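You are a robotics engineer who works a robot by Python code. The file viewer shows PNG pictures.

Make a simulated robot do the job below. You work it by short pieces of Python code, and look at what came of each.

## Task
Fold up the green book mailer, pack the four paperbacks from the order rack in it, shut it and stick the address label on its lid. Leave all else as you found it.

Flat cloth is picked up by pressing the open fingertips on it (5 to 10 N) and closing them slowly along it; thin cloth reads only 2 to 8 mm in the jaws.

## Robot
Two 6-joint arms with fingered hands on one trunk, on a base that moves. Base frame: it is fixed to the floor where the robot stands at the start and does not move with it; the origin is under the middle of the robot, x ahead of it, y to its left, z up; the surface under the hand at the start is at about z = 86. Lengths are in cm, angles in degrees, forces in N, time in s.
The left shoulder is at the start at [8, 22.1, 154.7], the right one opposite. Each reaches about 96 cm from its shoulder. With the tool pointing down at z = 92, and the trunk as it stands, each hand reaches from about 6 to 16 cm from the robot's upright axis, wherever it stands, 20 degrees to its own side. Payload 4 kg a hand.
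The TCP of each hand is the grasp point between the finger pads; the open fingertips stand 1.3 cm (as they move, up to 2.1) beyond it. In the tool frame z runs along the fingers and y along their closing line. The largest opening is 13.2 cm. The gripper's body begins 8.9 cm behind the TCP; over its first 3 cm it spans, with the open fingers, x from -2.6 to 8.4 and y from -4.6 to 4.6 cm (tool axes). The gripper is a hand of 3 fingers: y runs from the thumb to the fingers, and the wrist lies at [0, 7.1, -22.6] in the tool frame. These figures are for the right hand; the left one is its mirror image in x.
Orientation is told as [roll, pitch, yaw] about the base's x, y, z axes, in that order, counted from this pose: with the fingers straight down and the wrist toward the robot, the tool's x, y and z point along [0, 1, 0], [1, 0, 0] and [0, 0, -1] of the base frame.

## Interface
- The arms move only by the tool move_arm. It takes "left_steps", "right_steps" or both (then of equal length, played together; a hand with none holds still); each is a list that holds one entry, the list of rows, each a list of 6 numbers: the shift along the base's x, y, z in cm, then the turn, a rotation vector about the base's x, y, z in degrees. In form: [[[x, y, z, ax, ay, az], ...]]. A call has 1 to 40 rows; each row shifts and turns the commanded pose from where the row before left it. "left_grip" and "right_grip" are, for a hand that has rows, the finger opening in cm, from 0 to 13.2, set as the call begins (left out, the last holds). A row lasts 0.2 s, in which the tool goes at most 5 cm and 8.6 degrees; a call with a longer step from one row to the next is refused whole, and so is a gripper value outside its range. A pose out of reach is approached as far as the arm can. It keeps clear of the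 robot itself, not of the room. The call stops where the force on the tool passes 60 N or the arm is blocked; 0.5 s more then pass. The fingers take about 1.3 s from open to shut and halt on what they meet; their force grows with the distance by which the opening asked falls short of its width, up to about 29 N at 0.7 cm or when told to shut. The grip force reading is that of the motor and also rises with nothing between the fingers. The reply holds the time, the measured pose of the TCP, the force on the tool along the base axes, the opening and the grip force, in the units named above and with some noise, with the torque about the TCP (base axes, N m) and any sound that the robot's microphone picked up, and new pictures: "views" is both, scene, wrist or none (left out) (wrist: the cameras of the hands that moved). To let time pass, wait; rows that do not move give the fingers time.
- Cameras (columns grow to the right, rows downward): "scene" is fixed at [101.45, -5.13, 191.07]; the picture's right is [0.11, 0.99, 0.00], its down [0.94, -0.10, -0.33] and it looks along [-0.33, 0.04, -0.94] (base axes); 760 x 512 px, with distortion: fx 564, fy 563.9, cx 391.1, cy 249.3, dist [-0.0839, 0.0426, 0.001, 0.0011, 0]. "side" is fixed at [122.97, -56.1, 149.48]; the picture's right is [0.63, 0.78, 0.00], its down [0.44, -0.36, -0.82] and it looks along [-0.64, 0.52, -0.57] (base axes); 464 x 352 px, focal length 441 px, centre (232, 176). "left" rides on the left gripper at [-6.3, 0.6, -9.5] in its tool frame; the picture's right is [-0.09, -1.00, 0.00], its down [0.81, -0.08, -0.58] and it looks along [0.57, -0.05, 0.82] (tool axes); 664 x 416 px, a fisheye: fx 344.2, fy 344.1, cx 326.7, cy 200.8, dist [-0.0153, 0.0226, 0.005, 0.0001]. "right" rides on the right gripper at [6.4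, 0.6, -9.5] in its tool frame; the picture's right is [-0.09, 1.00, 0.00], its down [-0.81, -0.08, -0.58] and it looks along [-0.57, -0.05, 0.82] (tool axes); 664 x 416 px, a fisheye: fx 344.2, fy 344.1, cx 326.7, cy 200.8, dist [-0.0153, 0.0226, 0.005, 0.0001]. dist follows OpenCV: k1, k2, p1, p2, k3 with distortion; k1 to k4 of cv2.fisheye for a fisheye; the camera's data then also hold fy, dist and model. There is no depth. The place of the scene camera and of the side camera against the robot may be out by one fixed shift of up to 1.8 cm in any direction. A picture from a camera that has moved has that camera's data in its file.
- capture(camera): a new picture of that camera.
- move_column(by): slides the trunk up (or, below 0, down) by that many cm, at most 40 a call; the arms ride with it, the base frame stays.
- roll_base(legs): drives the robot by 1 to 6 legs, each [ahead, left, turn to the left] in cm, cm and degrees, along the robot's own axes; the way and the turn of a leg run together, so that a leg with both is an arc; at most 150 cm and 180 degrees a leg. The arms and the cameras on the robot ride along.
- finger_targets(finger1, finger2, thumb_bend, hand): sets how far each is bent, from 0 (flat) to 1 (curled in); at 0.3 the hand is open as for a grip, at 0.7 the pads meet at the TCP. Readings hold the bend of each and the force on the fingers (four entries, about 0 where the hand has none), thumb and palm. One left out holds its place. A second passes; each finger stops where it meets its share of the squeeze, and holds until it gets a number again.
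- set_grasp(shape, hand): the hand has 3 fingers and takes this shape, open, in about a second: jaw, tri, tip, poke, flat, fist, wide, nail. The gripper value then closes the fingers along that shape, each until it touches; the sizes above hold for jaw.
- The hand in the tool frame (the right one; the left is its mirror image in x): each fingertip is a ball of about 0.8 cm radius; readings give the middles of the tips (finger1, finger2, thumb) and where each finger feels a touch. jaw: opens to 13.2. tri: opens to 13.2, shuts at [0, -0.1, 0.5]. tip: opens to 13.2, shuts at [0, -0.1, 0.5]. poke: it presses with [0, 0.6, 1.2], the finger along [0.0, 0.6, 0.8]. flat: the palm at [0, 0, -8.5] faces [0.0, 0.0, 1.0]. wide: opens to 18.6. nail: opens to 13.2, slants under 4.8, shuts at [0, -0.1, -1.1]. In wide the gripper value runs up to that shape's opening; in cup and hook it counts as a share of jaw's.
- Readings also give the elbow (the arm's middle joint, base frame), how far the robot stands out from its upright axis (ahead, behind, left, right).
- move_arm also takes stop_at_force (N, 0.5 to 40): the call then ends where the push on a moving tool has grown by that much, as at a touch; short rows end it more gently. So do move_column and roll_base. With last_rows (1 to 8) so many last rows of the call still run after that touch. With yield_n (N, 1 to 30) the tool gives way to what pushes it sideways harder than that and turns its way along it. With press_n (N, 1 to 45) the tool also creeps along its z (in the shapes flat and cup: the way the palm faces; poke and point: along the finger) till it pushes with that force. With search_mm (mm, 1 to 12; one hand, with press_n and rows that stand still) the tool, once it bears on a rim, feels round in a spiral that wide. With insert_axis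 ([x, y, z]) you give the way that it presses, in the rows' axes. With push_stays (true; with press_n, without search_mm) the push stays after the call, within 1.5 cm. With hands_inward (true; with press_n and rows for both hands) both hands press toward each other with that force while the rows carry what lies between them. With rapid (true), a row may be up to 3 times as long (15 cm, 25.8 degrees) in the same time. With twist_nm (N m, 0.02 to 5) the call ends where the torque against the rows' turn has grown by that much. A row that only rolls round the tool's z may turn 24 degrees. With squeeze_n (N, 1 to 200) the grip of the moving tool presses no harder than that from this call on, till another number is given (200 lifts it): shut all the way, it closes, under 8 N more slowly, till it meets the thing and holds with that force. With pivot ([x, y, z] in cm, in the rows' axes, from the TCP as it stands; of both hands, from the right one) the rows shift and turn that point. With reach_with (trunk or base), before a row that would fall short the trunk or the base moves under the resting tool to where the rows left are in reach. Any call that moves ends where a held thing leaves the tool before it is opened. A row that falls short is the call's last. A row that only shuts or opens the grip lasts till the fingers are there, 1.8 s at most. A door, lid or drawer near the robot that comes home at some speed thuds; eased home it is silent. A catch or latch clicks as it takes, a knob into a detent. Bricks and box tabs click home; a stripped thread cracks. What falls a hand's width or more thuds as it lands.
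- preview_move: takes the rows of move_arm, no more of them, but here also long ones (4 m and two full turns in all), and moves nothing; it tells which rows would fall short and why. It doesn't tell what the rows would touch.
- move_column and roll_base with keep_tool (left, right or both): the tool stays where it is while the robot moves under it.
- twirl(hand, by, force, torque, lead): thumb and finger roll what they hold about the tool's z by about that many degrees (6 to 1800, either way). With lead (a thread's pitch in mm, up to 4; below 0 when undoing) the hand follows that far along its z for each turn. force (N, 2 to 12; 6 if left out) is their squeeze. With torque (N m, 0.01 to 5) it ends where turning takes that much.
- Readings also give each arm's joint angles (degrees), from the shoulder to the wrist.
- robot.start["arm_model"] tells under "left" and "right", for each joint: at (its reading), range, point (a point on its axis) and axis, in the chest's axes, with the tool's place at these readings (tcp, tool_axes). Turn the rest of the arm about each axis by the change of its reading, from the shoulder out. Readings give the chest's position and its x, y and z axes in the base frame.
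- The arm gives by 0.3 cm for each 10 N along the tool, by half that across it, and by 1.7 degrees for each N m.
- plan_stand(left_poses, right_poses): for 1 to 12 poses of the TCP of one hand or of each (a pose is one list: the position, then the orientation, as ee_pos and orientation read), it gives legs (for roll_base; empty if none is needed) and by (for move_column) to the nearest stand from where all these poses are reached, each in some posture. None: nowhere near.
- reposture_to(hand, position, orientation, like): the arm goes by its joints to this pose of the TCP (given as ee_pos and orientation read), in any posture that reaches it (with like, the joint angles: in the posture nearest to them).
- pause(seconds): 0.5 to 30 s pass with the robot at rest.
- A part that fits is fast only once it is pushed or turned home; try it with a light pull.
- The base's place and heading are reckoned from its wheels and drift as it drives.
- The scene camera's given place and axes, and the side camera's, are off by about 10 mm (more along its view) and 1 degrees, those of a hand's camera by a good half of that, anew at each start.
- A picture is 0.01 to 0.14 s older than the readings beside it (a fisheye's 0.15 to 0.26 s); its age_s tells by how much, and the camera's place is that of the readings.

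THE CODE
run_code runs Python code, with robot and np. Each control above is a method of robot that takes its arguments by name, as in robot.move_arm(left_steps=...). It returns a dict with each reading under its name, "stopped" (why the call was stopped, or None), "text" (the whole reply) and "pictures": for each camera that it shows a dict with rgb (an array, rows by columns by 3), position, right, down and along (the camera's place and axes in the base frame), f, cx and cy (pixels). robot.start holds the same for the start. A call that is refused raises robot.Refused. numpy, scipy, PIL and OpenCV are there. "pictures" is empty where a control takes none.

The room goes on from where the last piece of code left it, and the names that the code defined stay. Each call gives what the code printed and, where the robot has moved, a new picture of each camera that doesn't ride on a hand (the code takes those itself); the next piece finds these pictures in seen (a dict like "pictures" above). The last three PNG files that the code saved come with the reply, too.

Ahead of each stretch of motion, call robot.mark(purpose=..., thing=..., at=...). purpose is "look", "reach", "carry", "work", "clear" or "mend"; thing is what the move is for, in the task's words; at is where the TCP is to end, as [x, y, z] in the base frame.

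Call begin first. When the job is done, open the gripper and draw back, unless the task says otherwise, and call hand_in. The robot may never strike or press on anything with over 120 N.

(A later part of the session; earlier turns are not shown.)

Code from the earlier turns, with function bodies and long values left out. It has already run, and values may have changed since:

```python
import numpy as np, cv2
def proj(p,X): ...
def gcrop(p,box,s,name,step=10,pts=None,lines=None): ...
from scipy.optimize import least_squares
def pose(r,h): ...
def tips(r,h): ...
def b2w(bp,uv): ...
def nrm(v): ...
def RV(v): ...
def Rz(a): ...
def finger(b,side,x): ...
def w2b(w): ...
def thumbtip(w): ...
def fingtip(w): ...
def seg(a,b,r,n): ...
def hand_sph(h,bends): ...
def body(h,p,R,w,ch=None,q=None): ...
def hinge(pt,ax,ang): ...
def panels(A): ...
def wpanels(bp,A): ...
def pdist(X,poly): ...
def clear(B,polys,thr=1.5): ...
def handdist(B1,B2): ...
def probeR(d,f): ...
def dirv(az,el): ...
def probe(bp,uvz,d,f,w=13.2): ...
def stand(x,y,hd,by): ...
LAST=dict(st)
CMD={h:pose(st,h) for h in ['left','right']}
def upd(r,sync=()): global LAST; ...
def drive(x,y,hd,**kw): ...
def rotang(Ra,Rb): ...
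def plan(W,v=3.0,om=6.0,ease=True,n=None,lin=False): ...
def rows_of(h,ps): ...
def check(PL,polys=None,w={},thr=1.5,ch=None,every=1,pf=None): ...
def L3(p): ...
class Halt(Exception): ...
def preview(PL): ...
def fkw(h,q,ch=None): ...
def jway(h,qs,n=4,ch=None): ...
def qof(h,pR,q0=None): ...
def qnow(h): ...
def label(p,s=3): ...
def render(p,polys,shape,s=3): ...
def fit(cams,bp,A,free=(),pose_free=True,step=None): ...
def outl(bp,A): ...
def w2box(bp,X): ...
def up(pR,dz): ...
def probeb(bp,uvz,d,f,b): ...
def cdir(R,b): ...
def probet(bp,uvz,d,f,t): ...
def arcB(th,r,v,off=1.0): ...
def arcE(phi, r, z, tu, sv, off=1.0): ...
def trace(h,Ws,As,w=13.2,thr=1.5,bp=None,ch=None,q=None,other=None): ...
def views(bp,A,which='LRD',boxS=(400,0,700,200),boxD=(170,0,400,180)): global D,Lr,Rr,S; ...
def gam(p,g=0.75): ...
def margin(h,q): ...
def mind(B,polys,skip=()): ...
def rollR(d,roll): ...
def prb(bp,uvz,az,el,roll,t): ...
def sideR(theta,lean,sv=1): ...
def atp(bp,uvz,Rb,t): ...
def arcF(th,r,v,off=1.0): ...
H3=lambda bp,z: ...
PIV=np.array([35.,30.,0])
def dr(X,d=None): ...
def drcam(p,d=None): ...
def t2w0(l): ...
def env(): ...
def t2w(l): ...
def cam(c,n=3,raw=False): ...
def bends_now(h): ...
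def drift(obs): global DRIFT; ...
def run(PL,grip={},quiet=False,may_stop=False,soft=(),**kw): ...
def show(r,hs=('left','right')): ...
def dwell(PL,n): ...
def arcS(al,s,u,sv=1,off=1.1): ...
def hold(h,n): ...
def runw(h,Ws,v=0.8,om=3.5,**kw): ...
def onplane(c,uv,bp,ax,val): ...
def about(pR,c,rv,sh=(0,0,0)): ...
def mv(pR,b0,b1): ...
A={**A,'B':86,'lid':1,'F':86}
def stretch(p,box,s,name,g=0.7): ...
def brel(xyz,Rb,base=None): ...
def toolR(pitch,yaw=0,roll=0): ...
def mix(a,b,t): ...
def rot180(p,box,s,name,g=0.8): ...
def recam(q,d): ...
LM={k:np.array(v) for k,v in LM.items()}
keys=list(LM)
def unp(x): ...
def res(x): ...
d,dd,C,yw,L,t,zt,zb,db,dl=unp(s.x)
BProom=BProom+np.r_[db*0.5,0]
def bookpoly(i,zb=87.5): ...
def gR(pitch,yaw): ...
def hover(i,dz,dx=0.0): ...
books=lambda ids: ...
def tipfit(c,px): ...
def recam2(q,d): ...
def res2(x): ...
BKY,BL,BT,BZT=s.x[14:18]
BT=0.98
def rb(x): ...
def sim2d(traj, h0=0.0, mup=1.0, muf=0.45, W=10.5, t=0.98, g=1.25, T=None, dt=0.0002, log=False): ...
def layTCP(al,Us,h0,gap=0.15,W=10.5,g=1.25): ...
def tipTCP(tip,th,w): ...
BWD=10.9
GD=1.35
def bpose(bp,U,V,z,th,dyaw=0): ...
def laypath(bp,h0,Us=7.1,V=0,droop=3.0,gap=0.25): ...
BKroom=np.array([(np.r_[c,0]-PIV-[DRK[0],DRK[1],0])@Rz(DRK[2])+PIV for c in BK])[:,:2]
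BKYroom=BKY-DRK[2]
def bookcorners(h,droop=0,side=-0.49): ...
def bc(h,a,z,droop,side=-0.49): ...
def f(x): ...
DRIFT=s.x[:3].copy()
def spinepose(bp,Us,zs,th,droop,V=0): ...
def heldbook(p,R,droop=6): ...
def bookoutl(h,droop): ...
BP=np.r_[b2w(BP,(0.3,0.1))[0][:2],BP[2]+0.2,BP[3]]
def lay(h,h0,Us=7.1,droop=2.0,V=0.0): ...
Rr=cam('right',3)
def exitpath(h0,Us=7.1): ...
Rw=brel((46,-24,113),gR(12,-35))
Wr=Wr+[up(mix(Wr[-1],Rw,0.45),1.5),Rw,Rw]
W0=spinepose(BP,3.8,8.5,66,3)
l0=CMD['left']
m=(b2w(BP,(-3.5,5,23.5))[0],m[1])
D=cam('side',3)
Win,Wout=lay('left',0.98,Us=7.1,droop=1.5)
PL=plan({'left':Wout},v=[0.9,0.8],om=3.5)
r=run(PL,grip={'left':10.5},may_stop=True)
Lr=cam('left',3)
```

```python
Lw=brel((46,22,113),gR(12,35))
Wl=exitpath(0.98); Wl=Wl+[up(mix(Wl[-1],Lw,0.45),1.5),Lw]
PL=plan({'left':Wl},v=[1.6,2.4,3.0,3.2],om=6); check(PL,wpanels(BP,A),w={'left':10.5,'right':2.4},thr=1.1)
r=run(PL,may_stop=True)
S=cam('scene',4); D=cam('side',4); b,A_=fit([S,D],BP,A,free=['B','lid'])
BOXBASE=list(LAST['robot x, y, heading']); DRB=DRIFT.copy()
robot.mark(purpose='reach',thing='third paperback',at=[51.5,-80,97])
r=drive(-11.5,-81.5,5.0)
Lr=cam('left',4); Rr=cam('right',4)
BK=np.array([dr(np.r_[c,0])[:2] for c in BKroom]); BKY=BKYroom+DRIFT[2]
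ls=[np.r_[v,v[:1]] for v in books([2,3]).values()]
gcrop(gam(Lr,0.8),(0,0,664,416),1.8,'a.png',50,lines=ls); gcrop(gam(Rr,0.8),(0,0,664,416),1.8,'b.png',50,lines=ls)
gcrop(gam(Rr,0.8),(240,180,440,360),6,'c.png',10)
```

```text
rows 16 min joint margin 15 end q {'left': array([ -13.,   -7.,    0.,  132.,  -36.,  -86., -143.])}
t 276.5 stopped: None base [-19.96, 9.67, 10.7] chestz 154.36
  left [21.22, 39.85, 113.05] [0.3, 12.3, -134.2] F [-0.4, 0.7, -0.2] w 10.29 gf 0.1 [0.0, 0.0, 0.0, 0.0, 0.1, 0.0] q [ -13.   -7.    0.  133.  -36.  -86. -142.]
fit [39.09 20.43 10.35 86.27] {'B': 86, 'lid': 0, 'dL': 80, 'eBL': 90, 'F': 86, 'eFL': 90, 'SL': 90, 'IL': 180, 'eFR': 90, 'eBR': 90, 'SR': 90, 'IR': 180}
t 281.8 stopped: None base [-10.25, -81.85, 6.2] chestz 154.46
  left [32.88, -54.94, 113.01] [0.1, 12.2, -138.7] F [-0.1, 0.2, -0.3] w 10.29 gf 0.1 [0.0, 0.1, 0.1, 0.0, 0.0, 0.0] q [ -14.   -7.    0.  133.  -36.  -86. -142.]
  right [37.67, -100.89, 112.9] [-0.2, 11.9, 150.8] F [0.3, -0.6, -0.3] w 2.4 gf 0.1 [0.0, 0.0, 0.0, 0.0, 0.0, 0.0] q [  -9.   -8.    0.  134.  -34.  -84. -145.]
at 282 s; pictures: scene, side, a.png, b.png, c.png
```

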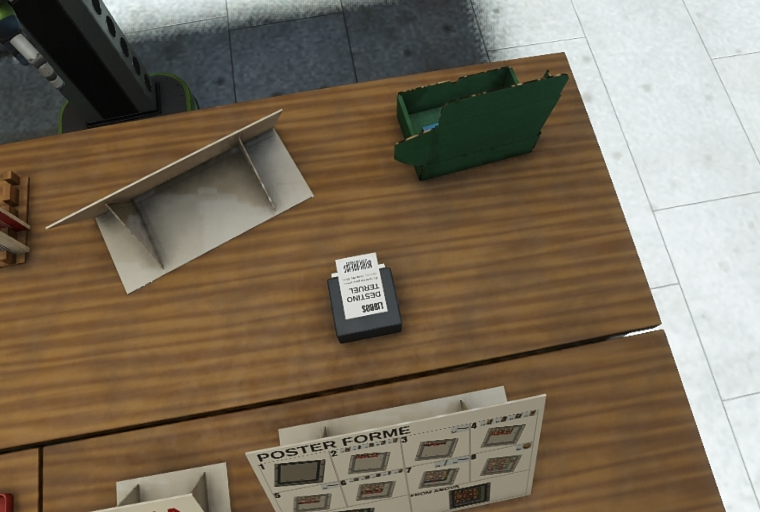

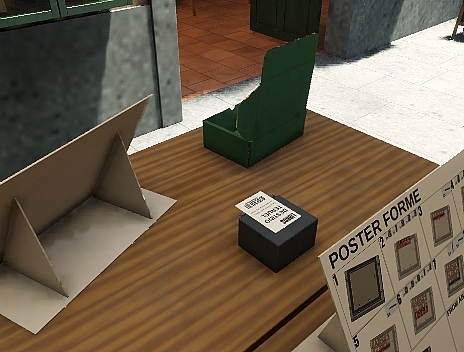

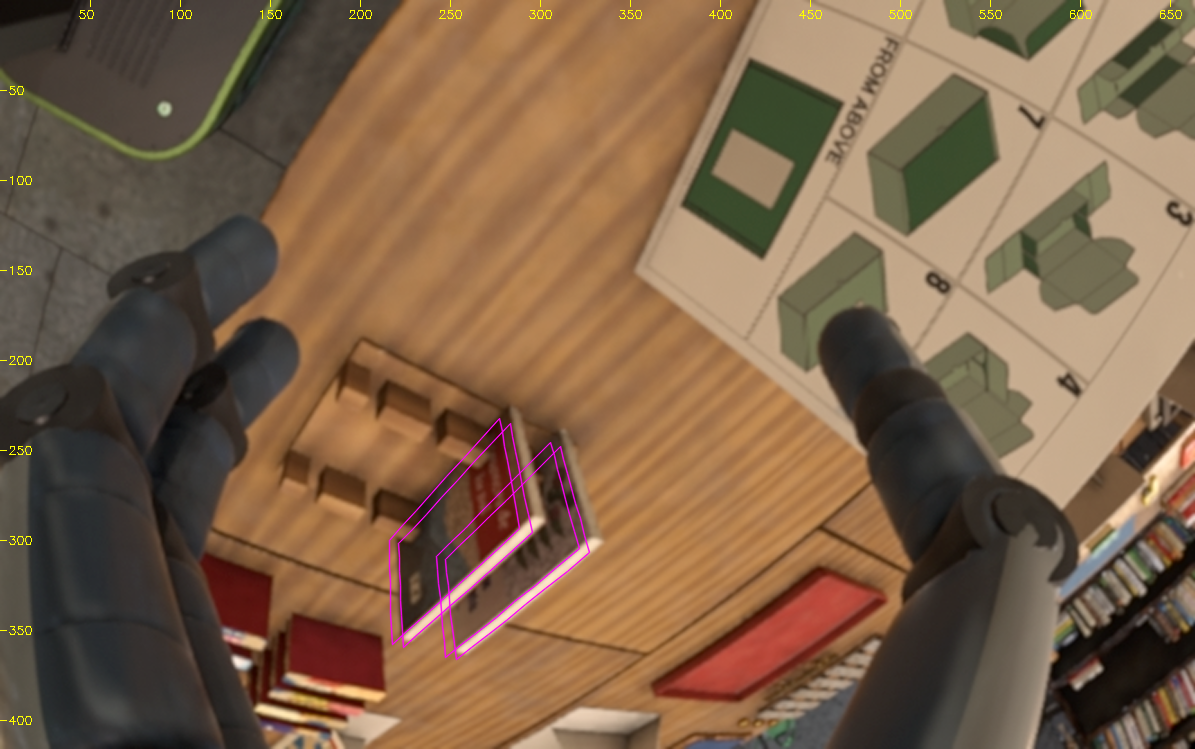

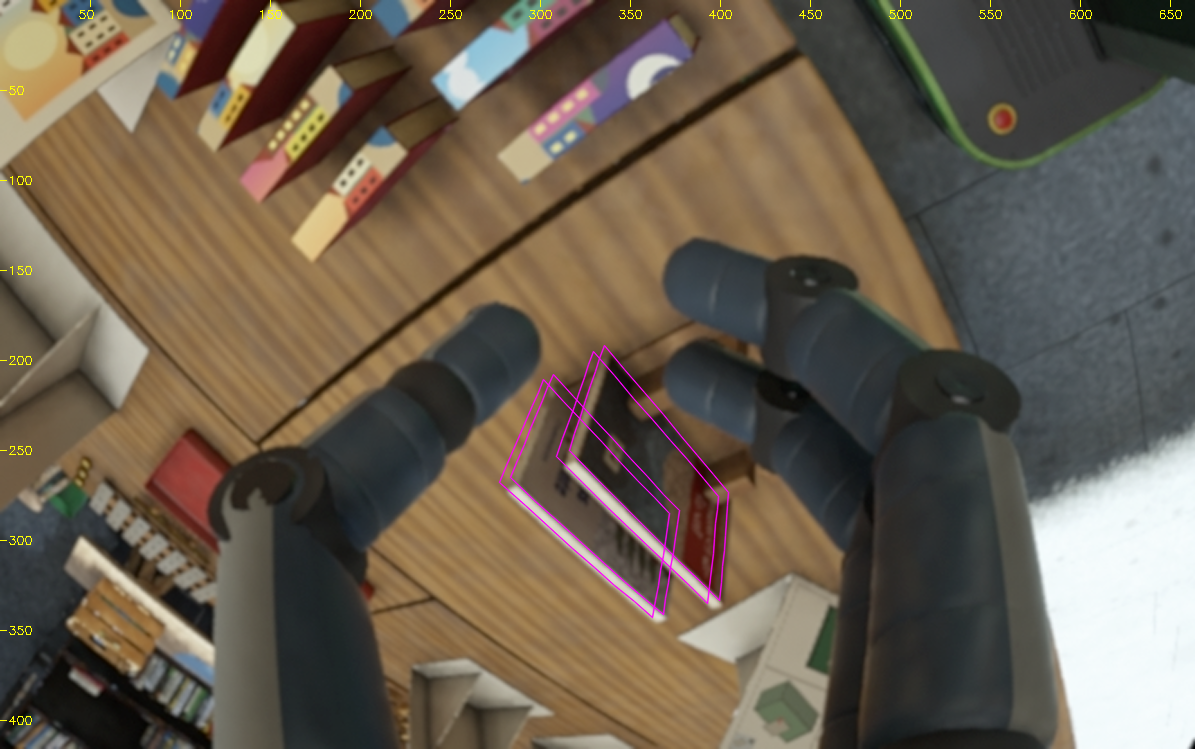

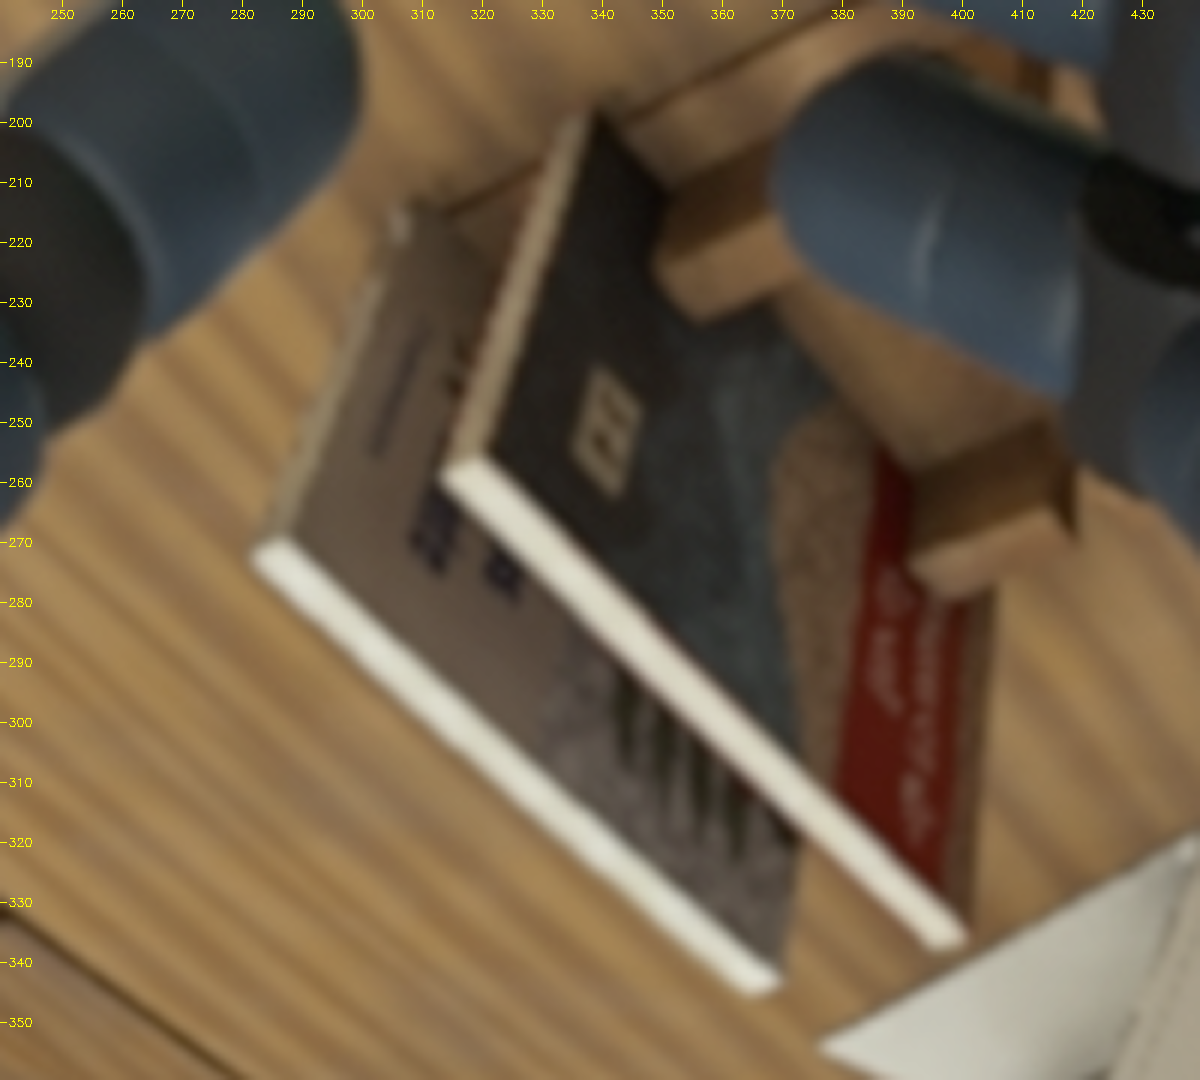

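```python
oR=[(2,-1,-1,(319.5,255.3)),(2,1,-1,(312.7,259)),(2,-1,1,(401,336)),(2,1,1,(395.5,338.5)),(3,-1,-1,(287,268.8)),(3,1,-1,(281,272.5)),(3,-1,1,(370,343.5)),(3,1,1,(364.5,346))]
oL=[(2,0,1,(299.5,288.5)),(3,0,1,(331.5,300)),(2,0,-1,(225.5,355)),(3,0,-1,(254.5,363))]
def f(d):
    cn=lambda i,a,b:dr(np.r_[BKroom[i],BZT]+Rz(BKYroom)@np.array([a*BT/2,b*BL/2,0]),d)
    return np.concatenate([proj(Rr,cn(i,a,b))[0]-uv for i,a,b,uv in oR]+[(proj(Lr,cn(i,a,b))[0]-uv)/2 for i,a,b,uv in oL]+[[(d[2]-DRIFT[2]-0.4)/0.4]])
s=least_squares(f,DRIFT); print(s.x,np.round(s.fun,1)); DRIFT=s.x.copy()
BK=np.array([dr(np.r_[c,0])[:2] for c in BKroom]); BKY=BKYroom+DRIFT[2]; print(BK,BKY)
CMD['right']=pose(LAST,'right'); r0=CMD['right']; H=hover(2,4.0,-0.1)
mid=mix(r0,H,0.7); mid=(mid[0]+[0,1.0,1.5],mid[1])
PL=plan({'right':[mid,H]},v=[3.2,2.4],om=7); PL['left']=[CMD['left']]*len(PL['right'])
check(PL,books([2,3]),w={'left':2.4,'right':2.4},thr=2)
r=run(PL,grip={'left':2.4})
Rr=cam('right',4); ls=[np.r_[v,v[:1]] for v in books([2,3]).values()]
gcrop(gam(Rr,0.8),(150,0,450,300),3.5,'a.png',20,lines=ls,pts=tips(LAST,'right'))
```

```text
[-2.11  1.74  1.23] [-0.1  0.6 -0.2 -0.1  0.4  0.3 -0.5 -0.5  0.   1.4  0.1  0.1  0.4  0.7  0.  -0.4 -1.   1.  -0.8  0.9 -0.5  0.6 -0.1  0.  -0.8]
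[[ 42.11 -80.62]
 [ 46.94 -80.1 ]
 [ 51.69 -79.53]
 [ 56.6  -79.06]] 4.537914076179495
rows 12 min joint margin 15 end q {'right': array([ -22.,   16.,    0.,   87.,  -19.,  -61., -154.]), 'left': array([ -13.,   -7.,    0.,  132.,  -36.,  -86., -142.])}
t 284.7 stopped: None base [-10.25, -81.86, 6.2] chestz 154.53
  right [51.5, -79.65, 102.07] [0.0, 5.9, -175.5] F [-0.5, 0.0, -0.5] w 2.41 gf 0.0 [0.0, 0.0, 0.0, 0.0, 0.1, 0.0] q [ -22.   15.    0.   89.  -19.  -62. -154.]
  left [32.9, -55.08, 113.18] [0.2, 12.4, -138.8] F [-0.1, -0.6, 0.5] w 2.52 gf 0.1 [0.0, 0.1, 0.1, 0.1, 0.0, 0.0] q [ -14.   -8.    0.  133.  -36.  -86. -142.]
at 285 s; pictures: scene, side, a.png
```

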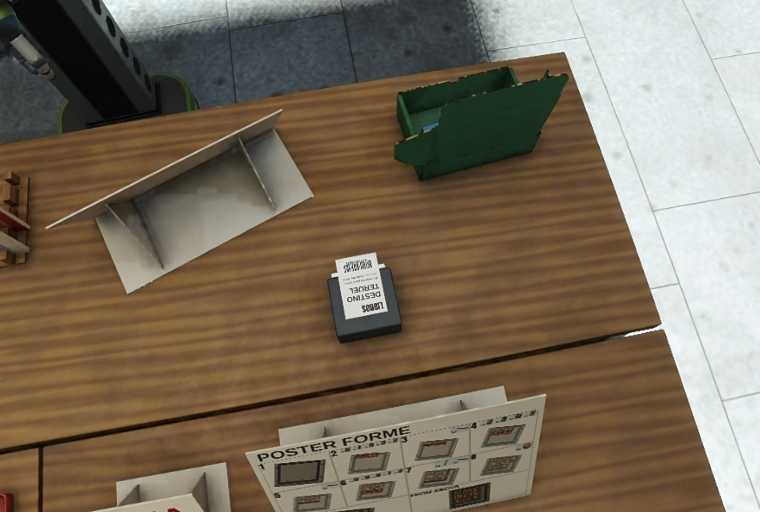

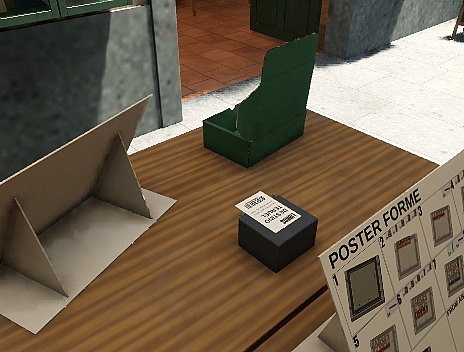

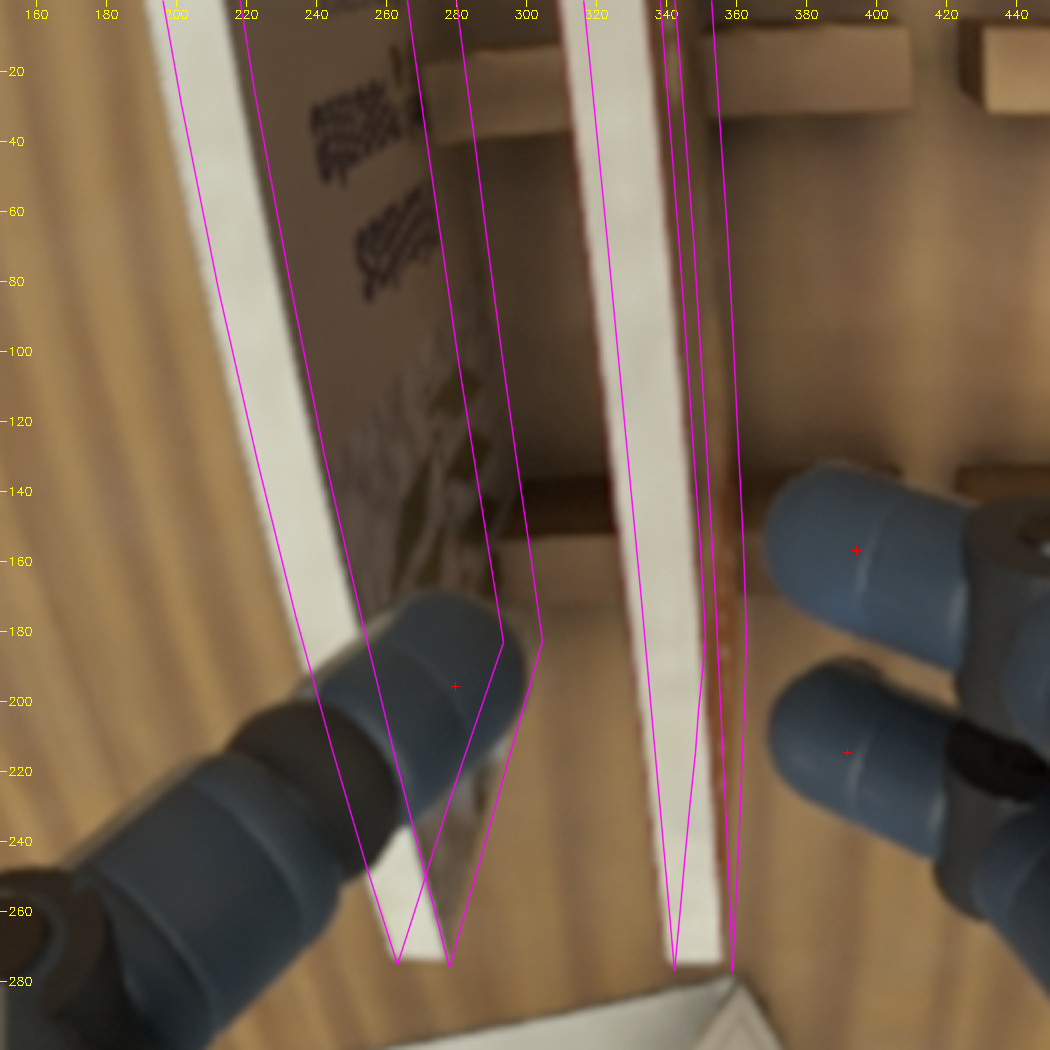

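```python
G=hover(2,-1.25,0.03)
r=run(plan({'right':[G]},v=1.2),may_stop=True); print(r.get('right_touch'))
r=upd(robot.move_arm(right_steps=[[[0]*6]],right_grip=0,squeeze_n=18)); show(r,['right'])
assert 0.4<r['right_width']<1.4
robot.mark(purpose='carry',thing='third paperback',at=[40,20.5,95])
Rw=brel((46,-24,113),gR(12,-35)); u1=up(G,6.5); l0=CMD['left']; H=hover(3,4.0,0.05)
m1=mix(u1,Rw,0.4); m1=(m1[0]+[-1.0,1.5,1.5],m1[1])
PL=plan({'right':[up(G,3),u1,m1,mix(u1,Rw,0.85),Rw],'left':[l0,l0,mix(l0,H,0.15),up(mix(l0,H,0.62),1.5),H]},v=[1.3,1.8,2.6,3.2,2.6],om=7)
check(PL,books([3]),w={'left':2.4,'right':0.7},thr=0.2)
print(min(float(handdist(heldbook(*a,0),body('left',*b_,2.4)).split(':')[1]) for a,b_ in zip(PL['right'],PL['left'])))
r=run(PL,may_stop=True)
Lr=cam('left',4); Rr=cam('right',2); ls=[np.r_[v,v[:1]] for v in books([3]).values()]
gcrop(gam(Lr,0.8),(170,0,470,300),3.5,'a.png',20,lines=ls,pts=tips(LAST,'left')); gcrop(gam(Rr,0.8),(0,0,664,416),1.4,'b.png',50)
```

```text
t 286.5 stopped: None base [-10.25, -81.86, 6.2] chestz 154.53
  right [51.6, -79.64, 96.75] [0.0, 6.0, -175.4] F [-0.7, -0.4, 0.6] w 2.41 gf 0.2 [0.1, 0.0, 0.0, 0.0, 0.0, 0.0] q [ -22.   15.    0.   80.  -21.  -54. -150.]
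None
t 288.7 stopped: None base [-10.25, -81.86, 6.2] chestz 154.53
  right [51.6, -79.68, 96.77] [0.0, 5.9, -175.4] F [-1.2, 0.7, 0.2] w 0.75 gf 17.8 [8.0, 8.5, 0.1, 0.0, 16.0, 0.1] q [ -22.   15.    0.   80.  -21.  -54. -150.]
rows 21 min joint margin 15 end q {'right': array([  -9.,   -7.,    0.,  132.,  -33.,  -84., -145.]), 'left': array([ -28.,   30.,    0.,   66.,  -23.,  -55., -148.])}
13.3
  off right [-0.04 -0.39 -0.09] 0.5
t 293.9 stopped: None base [-10.25, -81.86, 6.2] chestz 154.54
  right [38.03, -101.14, 112.91] [-0.3, 12.1, 151.5] F [-0.3, 0.6, -1.3] w 0.8 gf 17.9 [8.3, 8.2, 0.0, 0.0, 16.4, 0.0] q [  -9.   -8.    0.  134.  -33.  -84. -145.]
  left [56.75, -79.23, 102.14] [0.1, 5.8, -175.4] F [0.2, 0.5, 0.3] w 2.52 gf 0.0 [0.1, 0.1, 0.0, 0.0, 0.0, 0.1] q [ -28.   29.    0.   68.  -23.  -56. -148.]
at 294 s; pictures: scene, side, a.png, b.png
```

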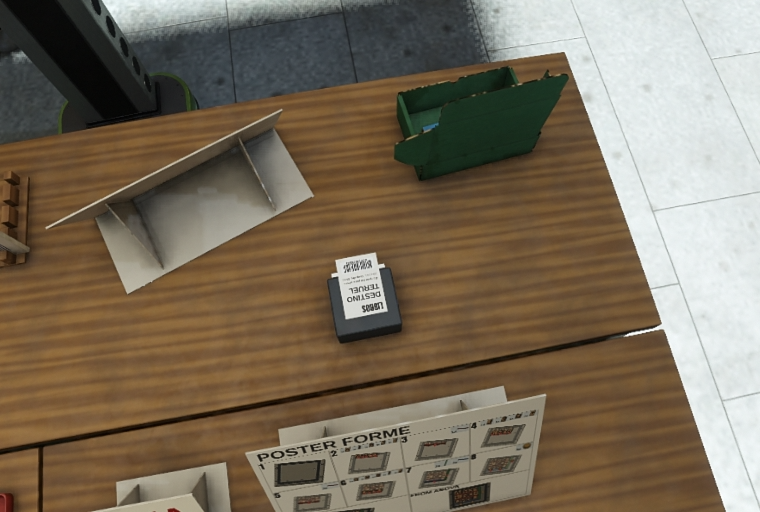

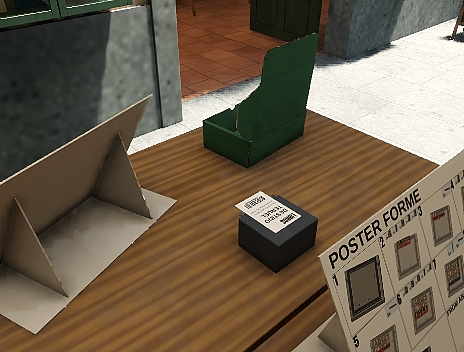

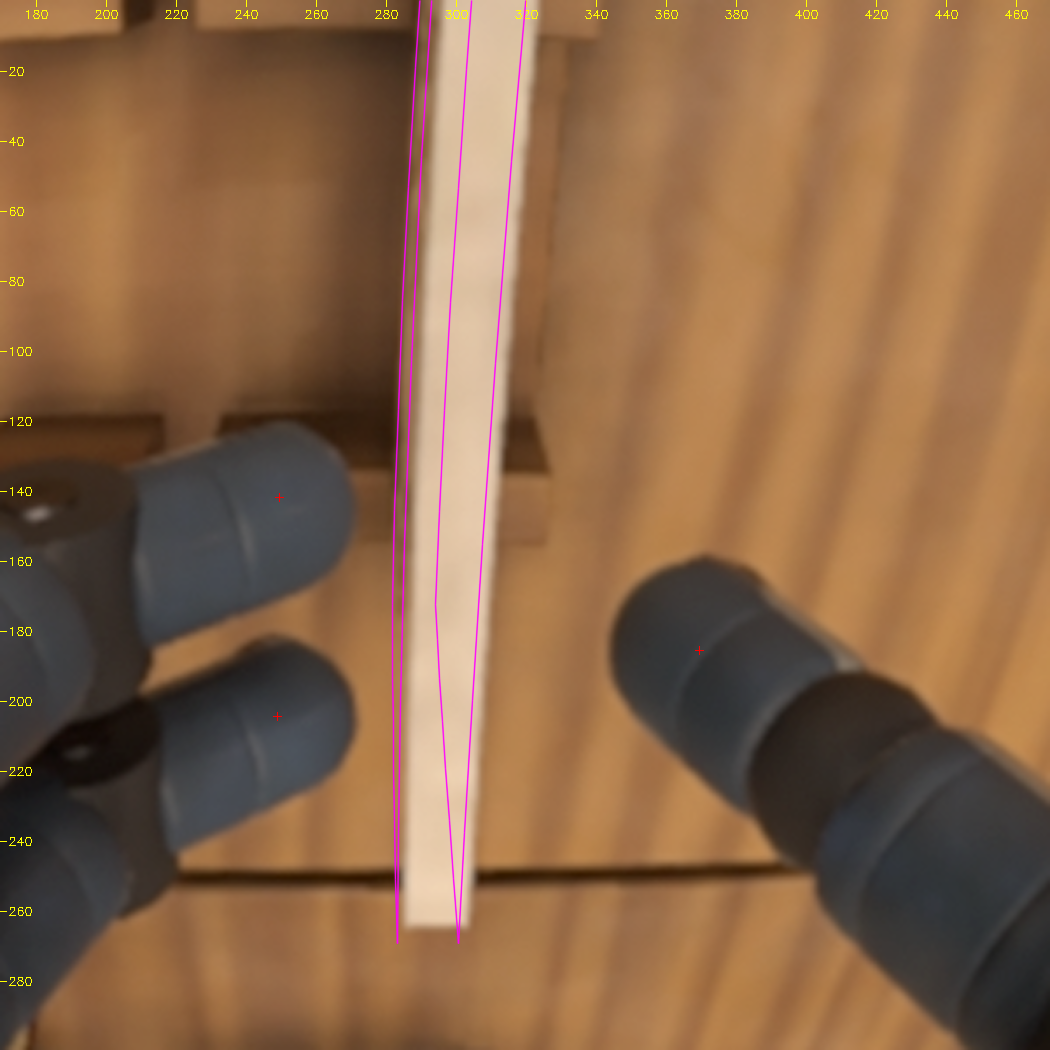

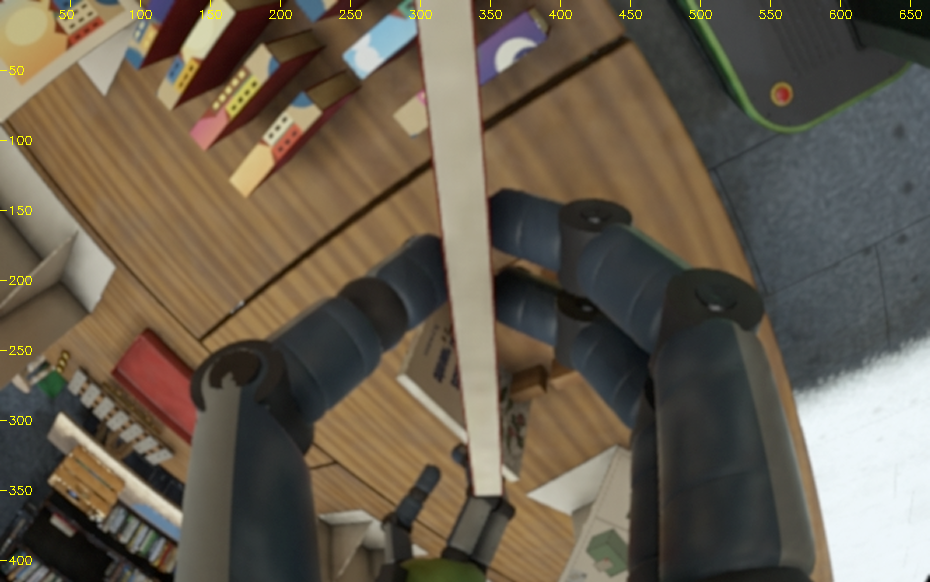

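```python
PT=2
G=hover(3,-1.25,0.1); G=(G[0]+[0,0.15,0],G[1])
robot.mark(purpose='reach',thing='fourth paperback',at=L3(G[0]))
r=run(plan({'left':[G]},v=1.2),may_stop=True); print(r.get('left_touch'))
r=upd(robot.move_arm(left_steps=[[[0]*6]],left_grip=0,squeeze_n=18)); show(r,['left'])
assert 0.4<r['left_width']<1.4
robot.mark(purpose='carry',thing='fourth paperback',at=[40,20.5,96])
Lw=brel((46,22,113),gR(12,35))
u1=up(G,6.5); m1=mix(u1,Lw,0.4); m1=(m1[0]+[-3.0,-2.0,1.5],m1[1])
PL=plan({'left':[up(G,3),u1,m1,Lw]},v=[1.3,1.8,2.8,3.2],om=7)
check(PL,None,w={'left':0.7,'right':0.7},thr=2)
for i in range(len(PL['left'])):
    hb=heldbook(*PL['left'][i],0); c=clear(hb,{'card':env()['card']},8)
    if c: print(i,c)
r=run(PL,may_stop=True); print(r['left_fingertips'])
assert r['left_width']>0.35 and r['right_width']>0.35
S=cam('scene',3); gcrop(gam(S,0.7),(0,0,160,280),3,'c.png',20)
r=drive(-18.8,10.6,9.8)
Rr=cam('right',4); S0=cam('scene',4,raw=True); D0=cam('side',4,raw=True); S=drcam(S0); D=drcam(D0)
gcrop(gam(S),(260,0,660,160),3.3,'a.png',20,lines=[bookcorners('left',4),bookcorners('right',4)])
gcrop(gam(Rr,0.7),(0,0,664,416),2,'b.png',50)
```

```text
off left [ 0.14 -0.17  0.21] 0.3
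t 295.7 stopped: None base [-10.25, -81.86, 6.2] chestz 154.54
  left [56.84, -79.08, 96.99] [0.3, 2.0, -175.4] F [0.4, 0.2, 0.5] w 2.52 gf 0.0 [0.0, 0.0, 0.0, 0.1, 0.1, 0.0] q [ -27.   32.    0.   55.  -22.  -50. -146.]
None
t 297.1 stopped: None base [-10.25, -81.86, 6.2] chestz 154.54
  left [56.84, -79.07, 96.88] [0.2, 1.9, -175.4] F [-0.1, 0.4, 0.5] w 0.77 gf 18.1 [8.0, 7.7, 0.0, 0.0, 15.2, 0.1] q [ -27.   32.    0.   55.  -22.  -50. -146.]
rows 19 min joint margin 15 end q {'left': array([ -13.,   -7.,    0.,  132.,  -36.,  -86., -143.])}
t 302.2 stopped: None base [-10.25, -81.86, 6.2] chestz 154.44
  left [33.27, -55.11, 113.13] [0.1, 12.2, -139.0] F [-0.4, -1.0, -1.4] w 0.71 gf 18.7 [8.3, 7.9, 0.0, 0.0, 16.0, 0.0] q [ -14.   -7.    0.  133.  -36.  -86. -142.]
[[-1.16, 1.25, 0.51], [1.17, 1.18, 0.55], [-0.02, -1.04, 0.41]]
t 307.4 stopped: None base [-19.01, 10.17, 9.8] chestz 154.5
  left [22.69, 39.73, 113.07] [0.0, 12.2, -135.4] F [-0.1, -0.7, -1.1] w 0.72 gf 17.2 [8.4, 8.1, 0.1, 0.0, 16.3, 0.0] q [ -14.   -7.    0.  133.  -36.  -86. -142.]
  right [30.49, -5.63, 112.98] [-0.3, 12.1, 155.0] F [0.3, 0.7, -1.1] w 0.71 gf 18.4 [8.2, 8.1, 0.0, 0.0, 16.1, 0.0] q [  -9.   -8.    0.  134.  -33.  -84. -145.]
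at 307 s; pictures: scene, side, c.png, a.png, b.png
```

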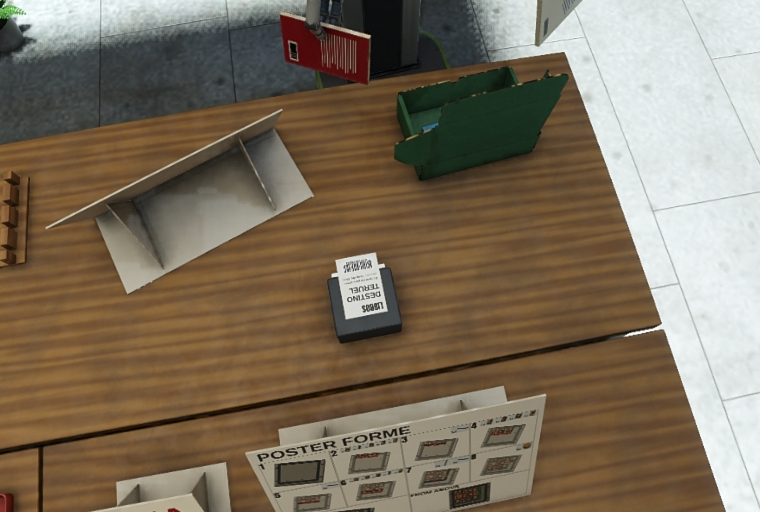

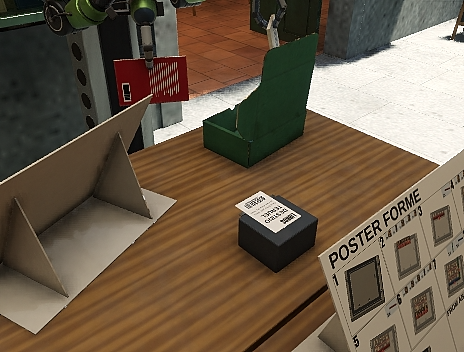

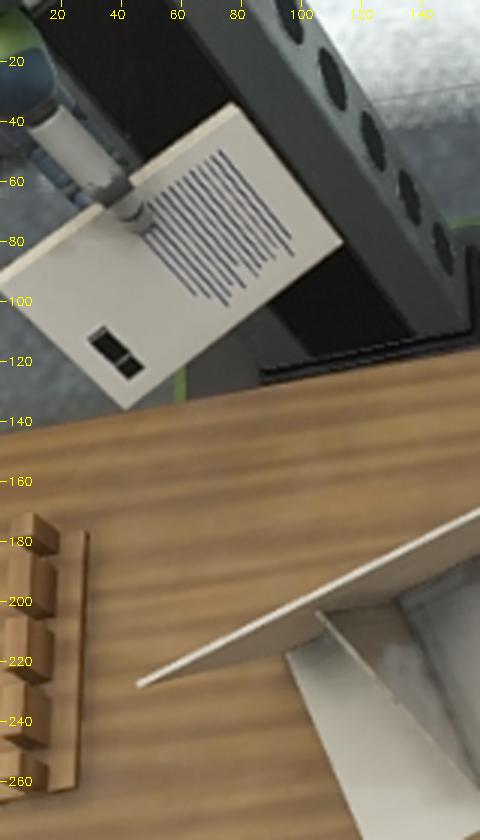

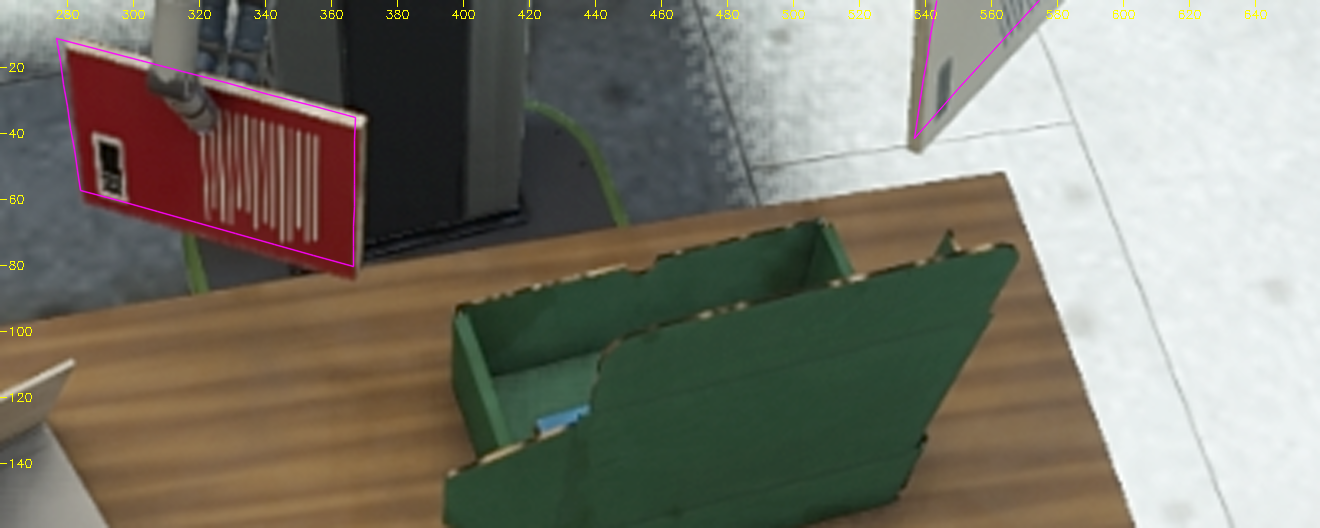

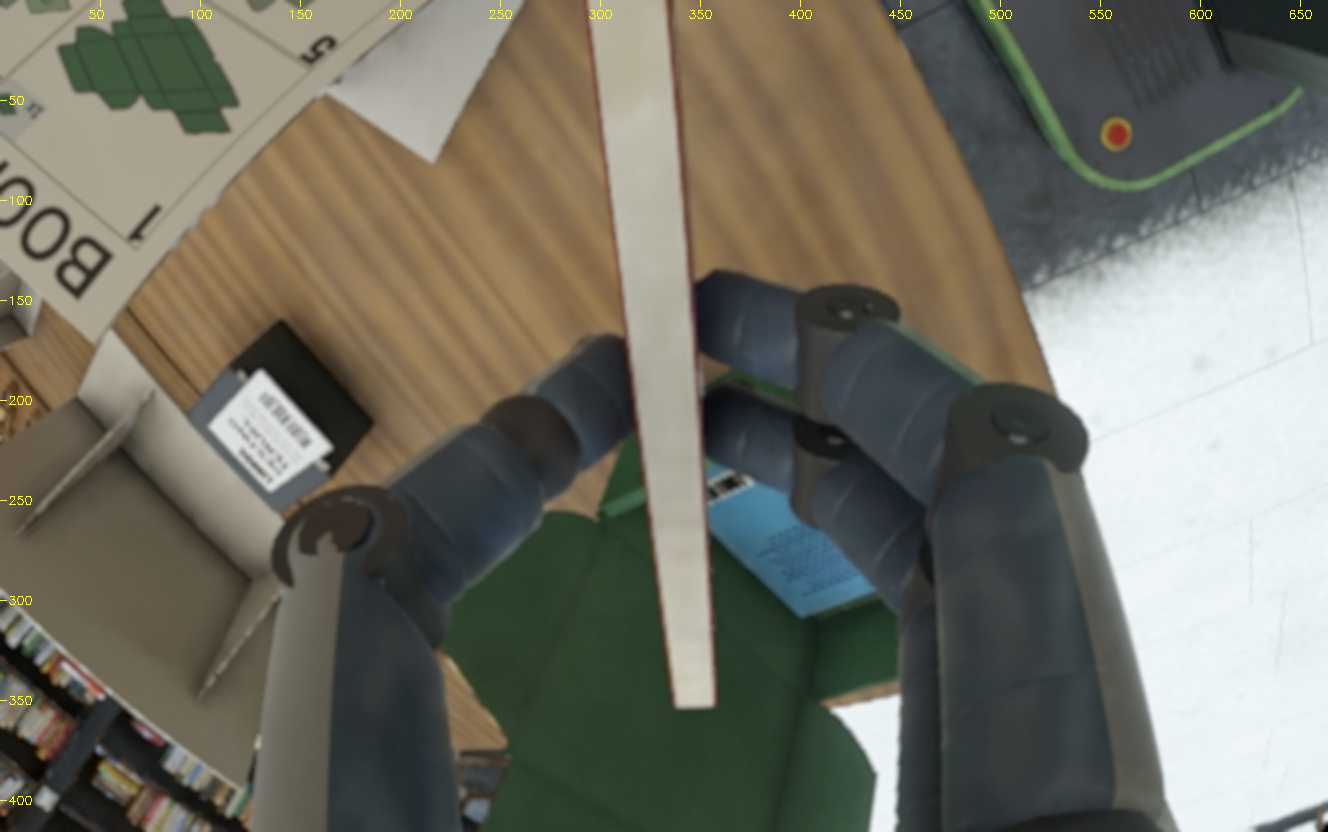

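```python
obsR={'fL':(216.5,81),'cTL':(47,170.5),'lNR':(130,184),'lNL':(166.5,222),'lFL':(137,246),'lFR':(104.5,212)}
def f(x):
    d=x[:3]; s_=drcam(S0,d); d_=drcam(D0,d); r=[]
    for a,z,uv in [(1,-GD,(279,13.5)),(-1,-GD,(369,38)),(-1,BWD-GD,(367,84)),(1,BWD-GD,(285,60.5))]: r+=list(proj(s_,bc('right',a,z,x[3]))[0]-uv)
    r+=list(proj(s_,bc('left',1,BWD-GD,x[4]))[0]-(535.5,45))
    for k,uv in obsR.items(): r+=list((proj(Rr,dr(LM[k]+dl[keys.index(k)],d))[0]-uv)/1.5)
    r+=list((proj(Rr,dr(b2w(BProom,(8.2,-12.4,8.1))[0],d))[0]-(299,258))/2)
    return np.r_[r,(x[4]-3)/3,(x[3]-2)/2]
s=least_squares(f,np.r_[DRIFT,2,2],loss='soft_l1'); print(np.round(s.x,2),np.round(s.fun,1))
def rebase(bp,d0,d1):
    X=(np.r_[bp[:2],0]-PIV-[d0[0],d0[1],0])@Rz(d0[2])+PIV; return np.r_[dr(X,d1)[:2],bp[2]-d0[2]+d1[2],bp[3]]
DRIFT=s.x[:3].copy(); BP=rebase(BP,DRB,DRIFT); print(BP)
W0=spinepose(BP,3.8,8.5,66,2)
r0=CMD['right']; m=mix(r0,W0,0.68); m=(b2w(BP,(-3.5,-5,23.5))[0],m[1])
PL=plan({'right':[m,W0]},v=[3.0,2.2],om=6); PL['left']=[CMD['left']]*len(PL['right'])
check(PL,wpanels(BP,A),w={'left':0.7,'right':0.7},thr=2)
robot.mark(purpose='carry',thing='third paperback',at=L3(spinepose(BP,7.1,2.2,46,2)[0]))
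r=run(PL,may_stop=True,squeeze_n=200,grip={'left':0,'right':0})
Rr=cam('right',3); D=cam('side',3)
gcrop(gam(Rr,0.55),(0,0,664,416),1.8,'a.png',50,lines=outl(BP,A)+bookoutl('right',2))
gcrop(gam(D),(180,40,320,180),6,'c.png',10,lines=bookoutl('right',2)+outl(BP,A))
```

```text
[-2.98  1.44  1.61  2.04  7.46] [-0.3 -0.3  0.2 -0.1  0.8  0.3  0.   0.   1.2 -1.1 -0.1 -0.4  0.9  1.8  0.3 -0.7  0.4  0.1 -1.2 -0.2 -0.5  0.6  1.5 -1.6  1.5  0. ]
[38.34 21.21 10.89 86.27]
rows 14 min joint margin 15 end q {'right': array([ -33.,    7.,    0.,   96.,  -38.,  -49., -138.]), 'left': array([ -13.,   -7.,    0.,  132.,  -36.,  -86., -143.])}
  off right [ 0.22 -0.03 -0.2 ] 0.4
t 311.7 stopped: None base [-19.01, 10.17, 9.8] chestz 154.5
  right [39.21, 21.3, 103.6] [0.2, 23.8, -169.3] F [0.8, 0.4, -1.0] w 0.71 gf 29.1 [13.9, 13.3, 0.1, 0.0, 26.9, 0.1] q [ -33.    6.    0.   97.  -39.  -50. -137.]
  left [22.64, 39.78, 113.12] [0.0, 12.1, -135.4] F [0.2, 0.5, -0.7] w 0.72 gf 29.0 [13.5, 13.4, 0.1, 0.1, 26.6, 0.0] q [ -14.   -7.    0.  133.  -36.  -86. -142.]
at 312 s; pictures: scene, side, a.png, c.png
```

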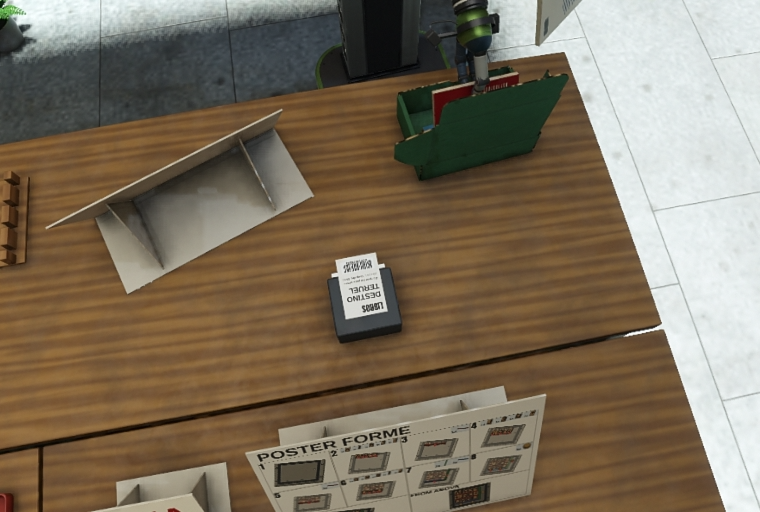

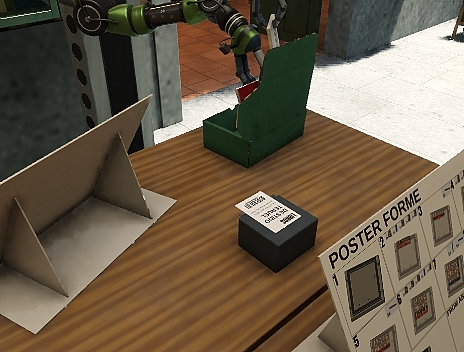

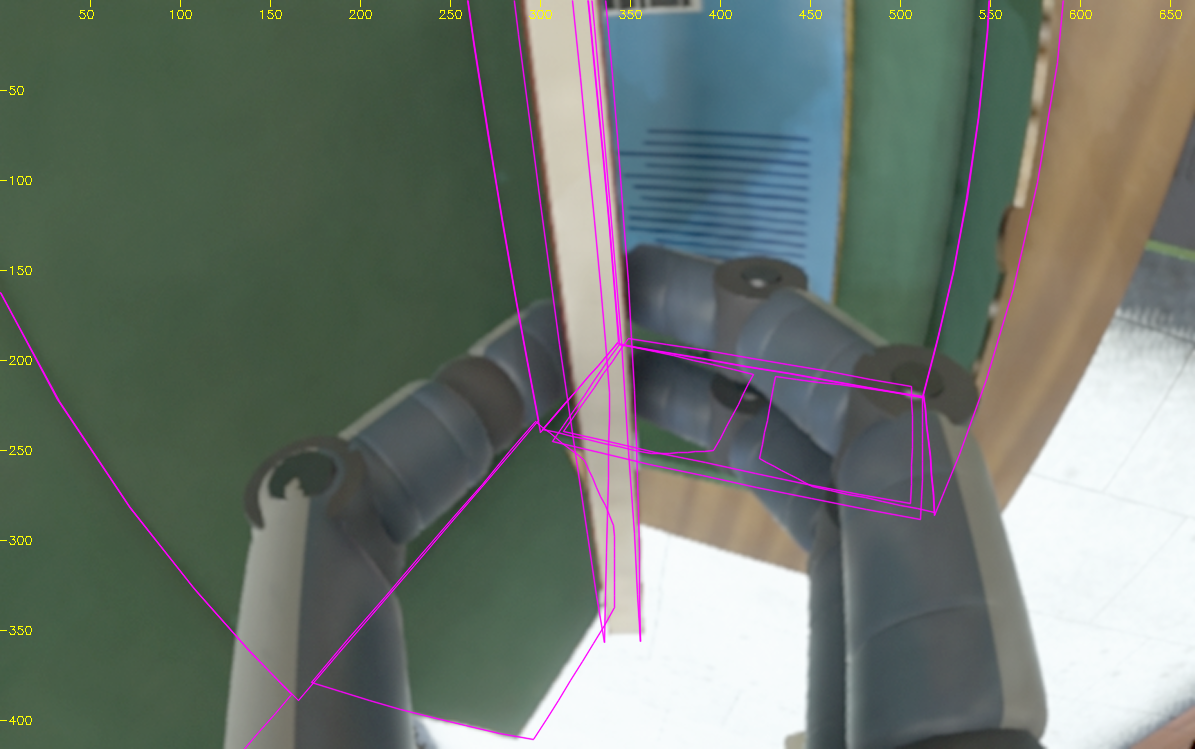

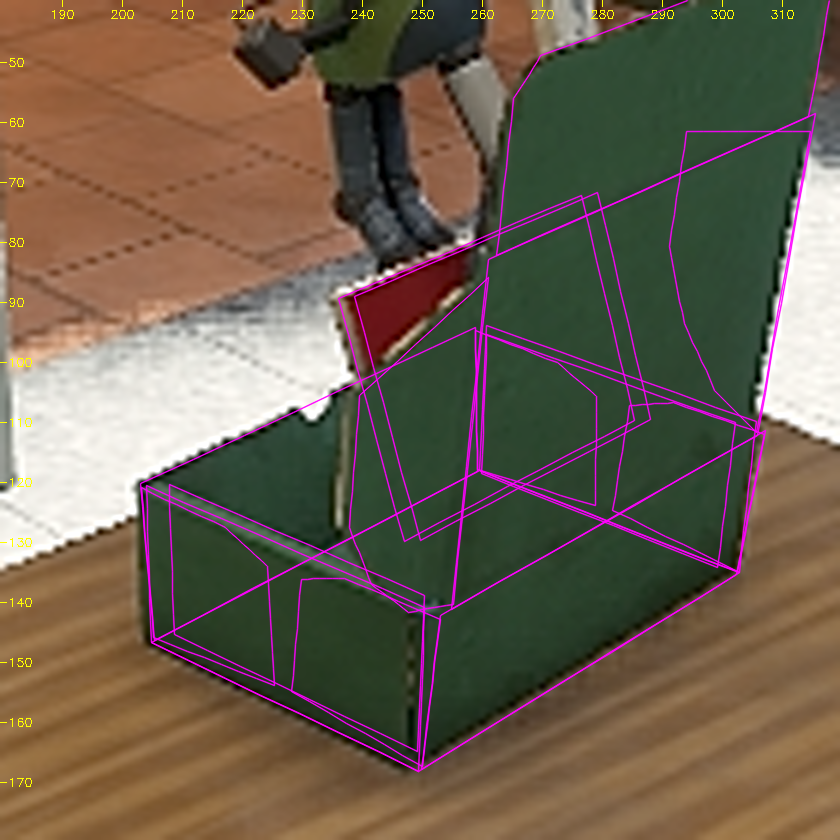

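```python
Win,Wout=lay('right',2.0,Us=7.15,droop=1.5)
r=run(plan({'right':Win},v=[1.6,1.1],om=4),may_stop=True)
assert not r['stopped'] and np.linalg.norm(r['right_contact_force'])<6
PL=plan({'right':Wout},v=[0.9,0.8],om=3.5); PL['right']=[CMD['right']]*5+PL['right']
robot.mark(purpose='clear',thing='third paperback',at=L3(Wout[-1][0]))
r=run(PL,grip={'right':10.5},may_stop=True); print(w2box(BP,tips(r,'right')),r.get('right_touch'))
Rr=cam('right',3)
gcrop(gam(Rr,0.55),(0,0,664,416),1.8,'a.png',50)
```

```text
t 314.1 stopped: None base [-19.01, 10.17, 9.8] chestz 154.5
  right [39.39, 21.44, 95.95] [0.0, 44.0, -169.1] F [0.1, 0.3, -0.8] w 0.75 gf 28.9 [14.4, 13.5, 0.0, 0.1, 27.4, 0.0] q [-37.   2.   0.  78. -94. -35. -81.]
  off right [-0.   -0.17 -0.2 ] 0.2
t 318.4 stopped: None base [-19.01, 10.17, 9.8] chestz 154.5
  right [38.59, 21.09, 92.75] [-0.1, 22.9, -169.3] F [0.0, -0.2, 0.0] w 10.45 gf 0.0 [0.0, 0.0, 0.0, 0.1, 0.0, 0.1] q [ -33.    6.    0.   79.  -51.  -38. -120.]
[[-5.19 -1.25  3.62]
 [-5.12  1.08  3.56]
 [ 6.13 -0.19  8.48]] None
at 318 s; pictures: scene, side, a.png
```

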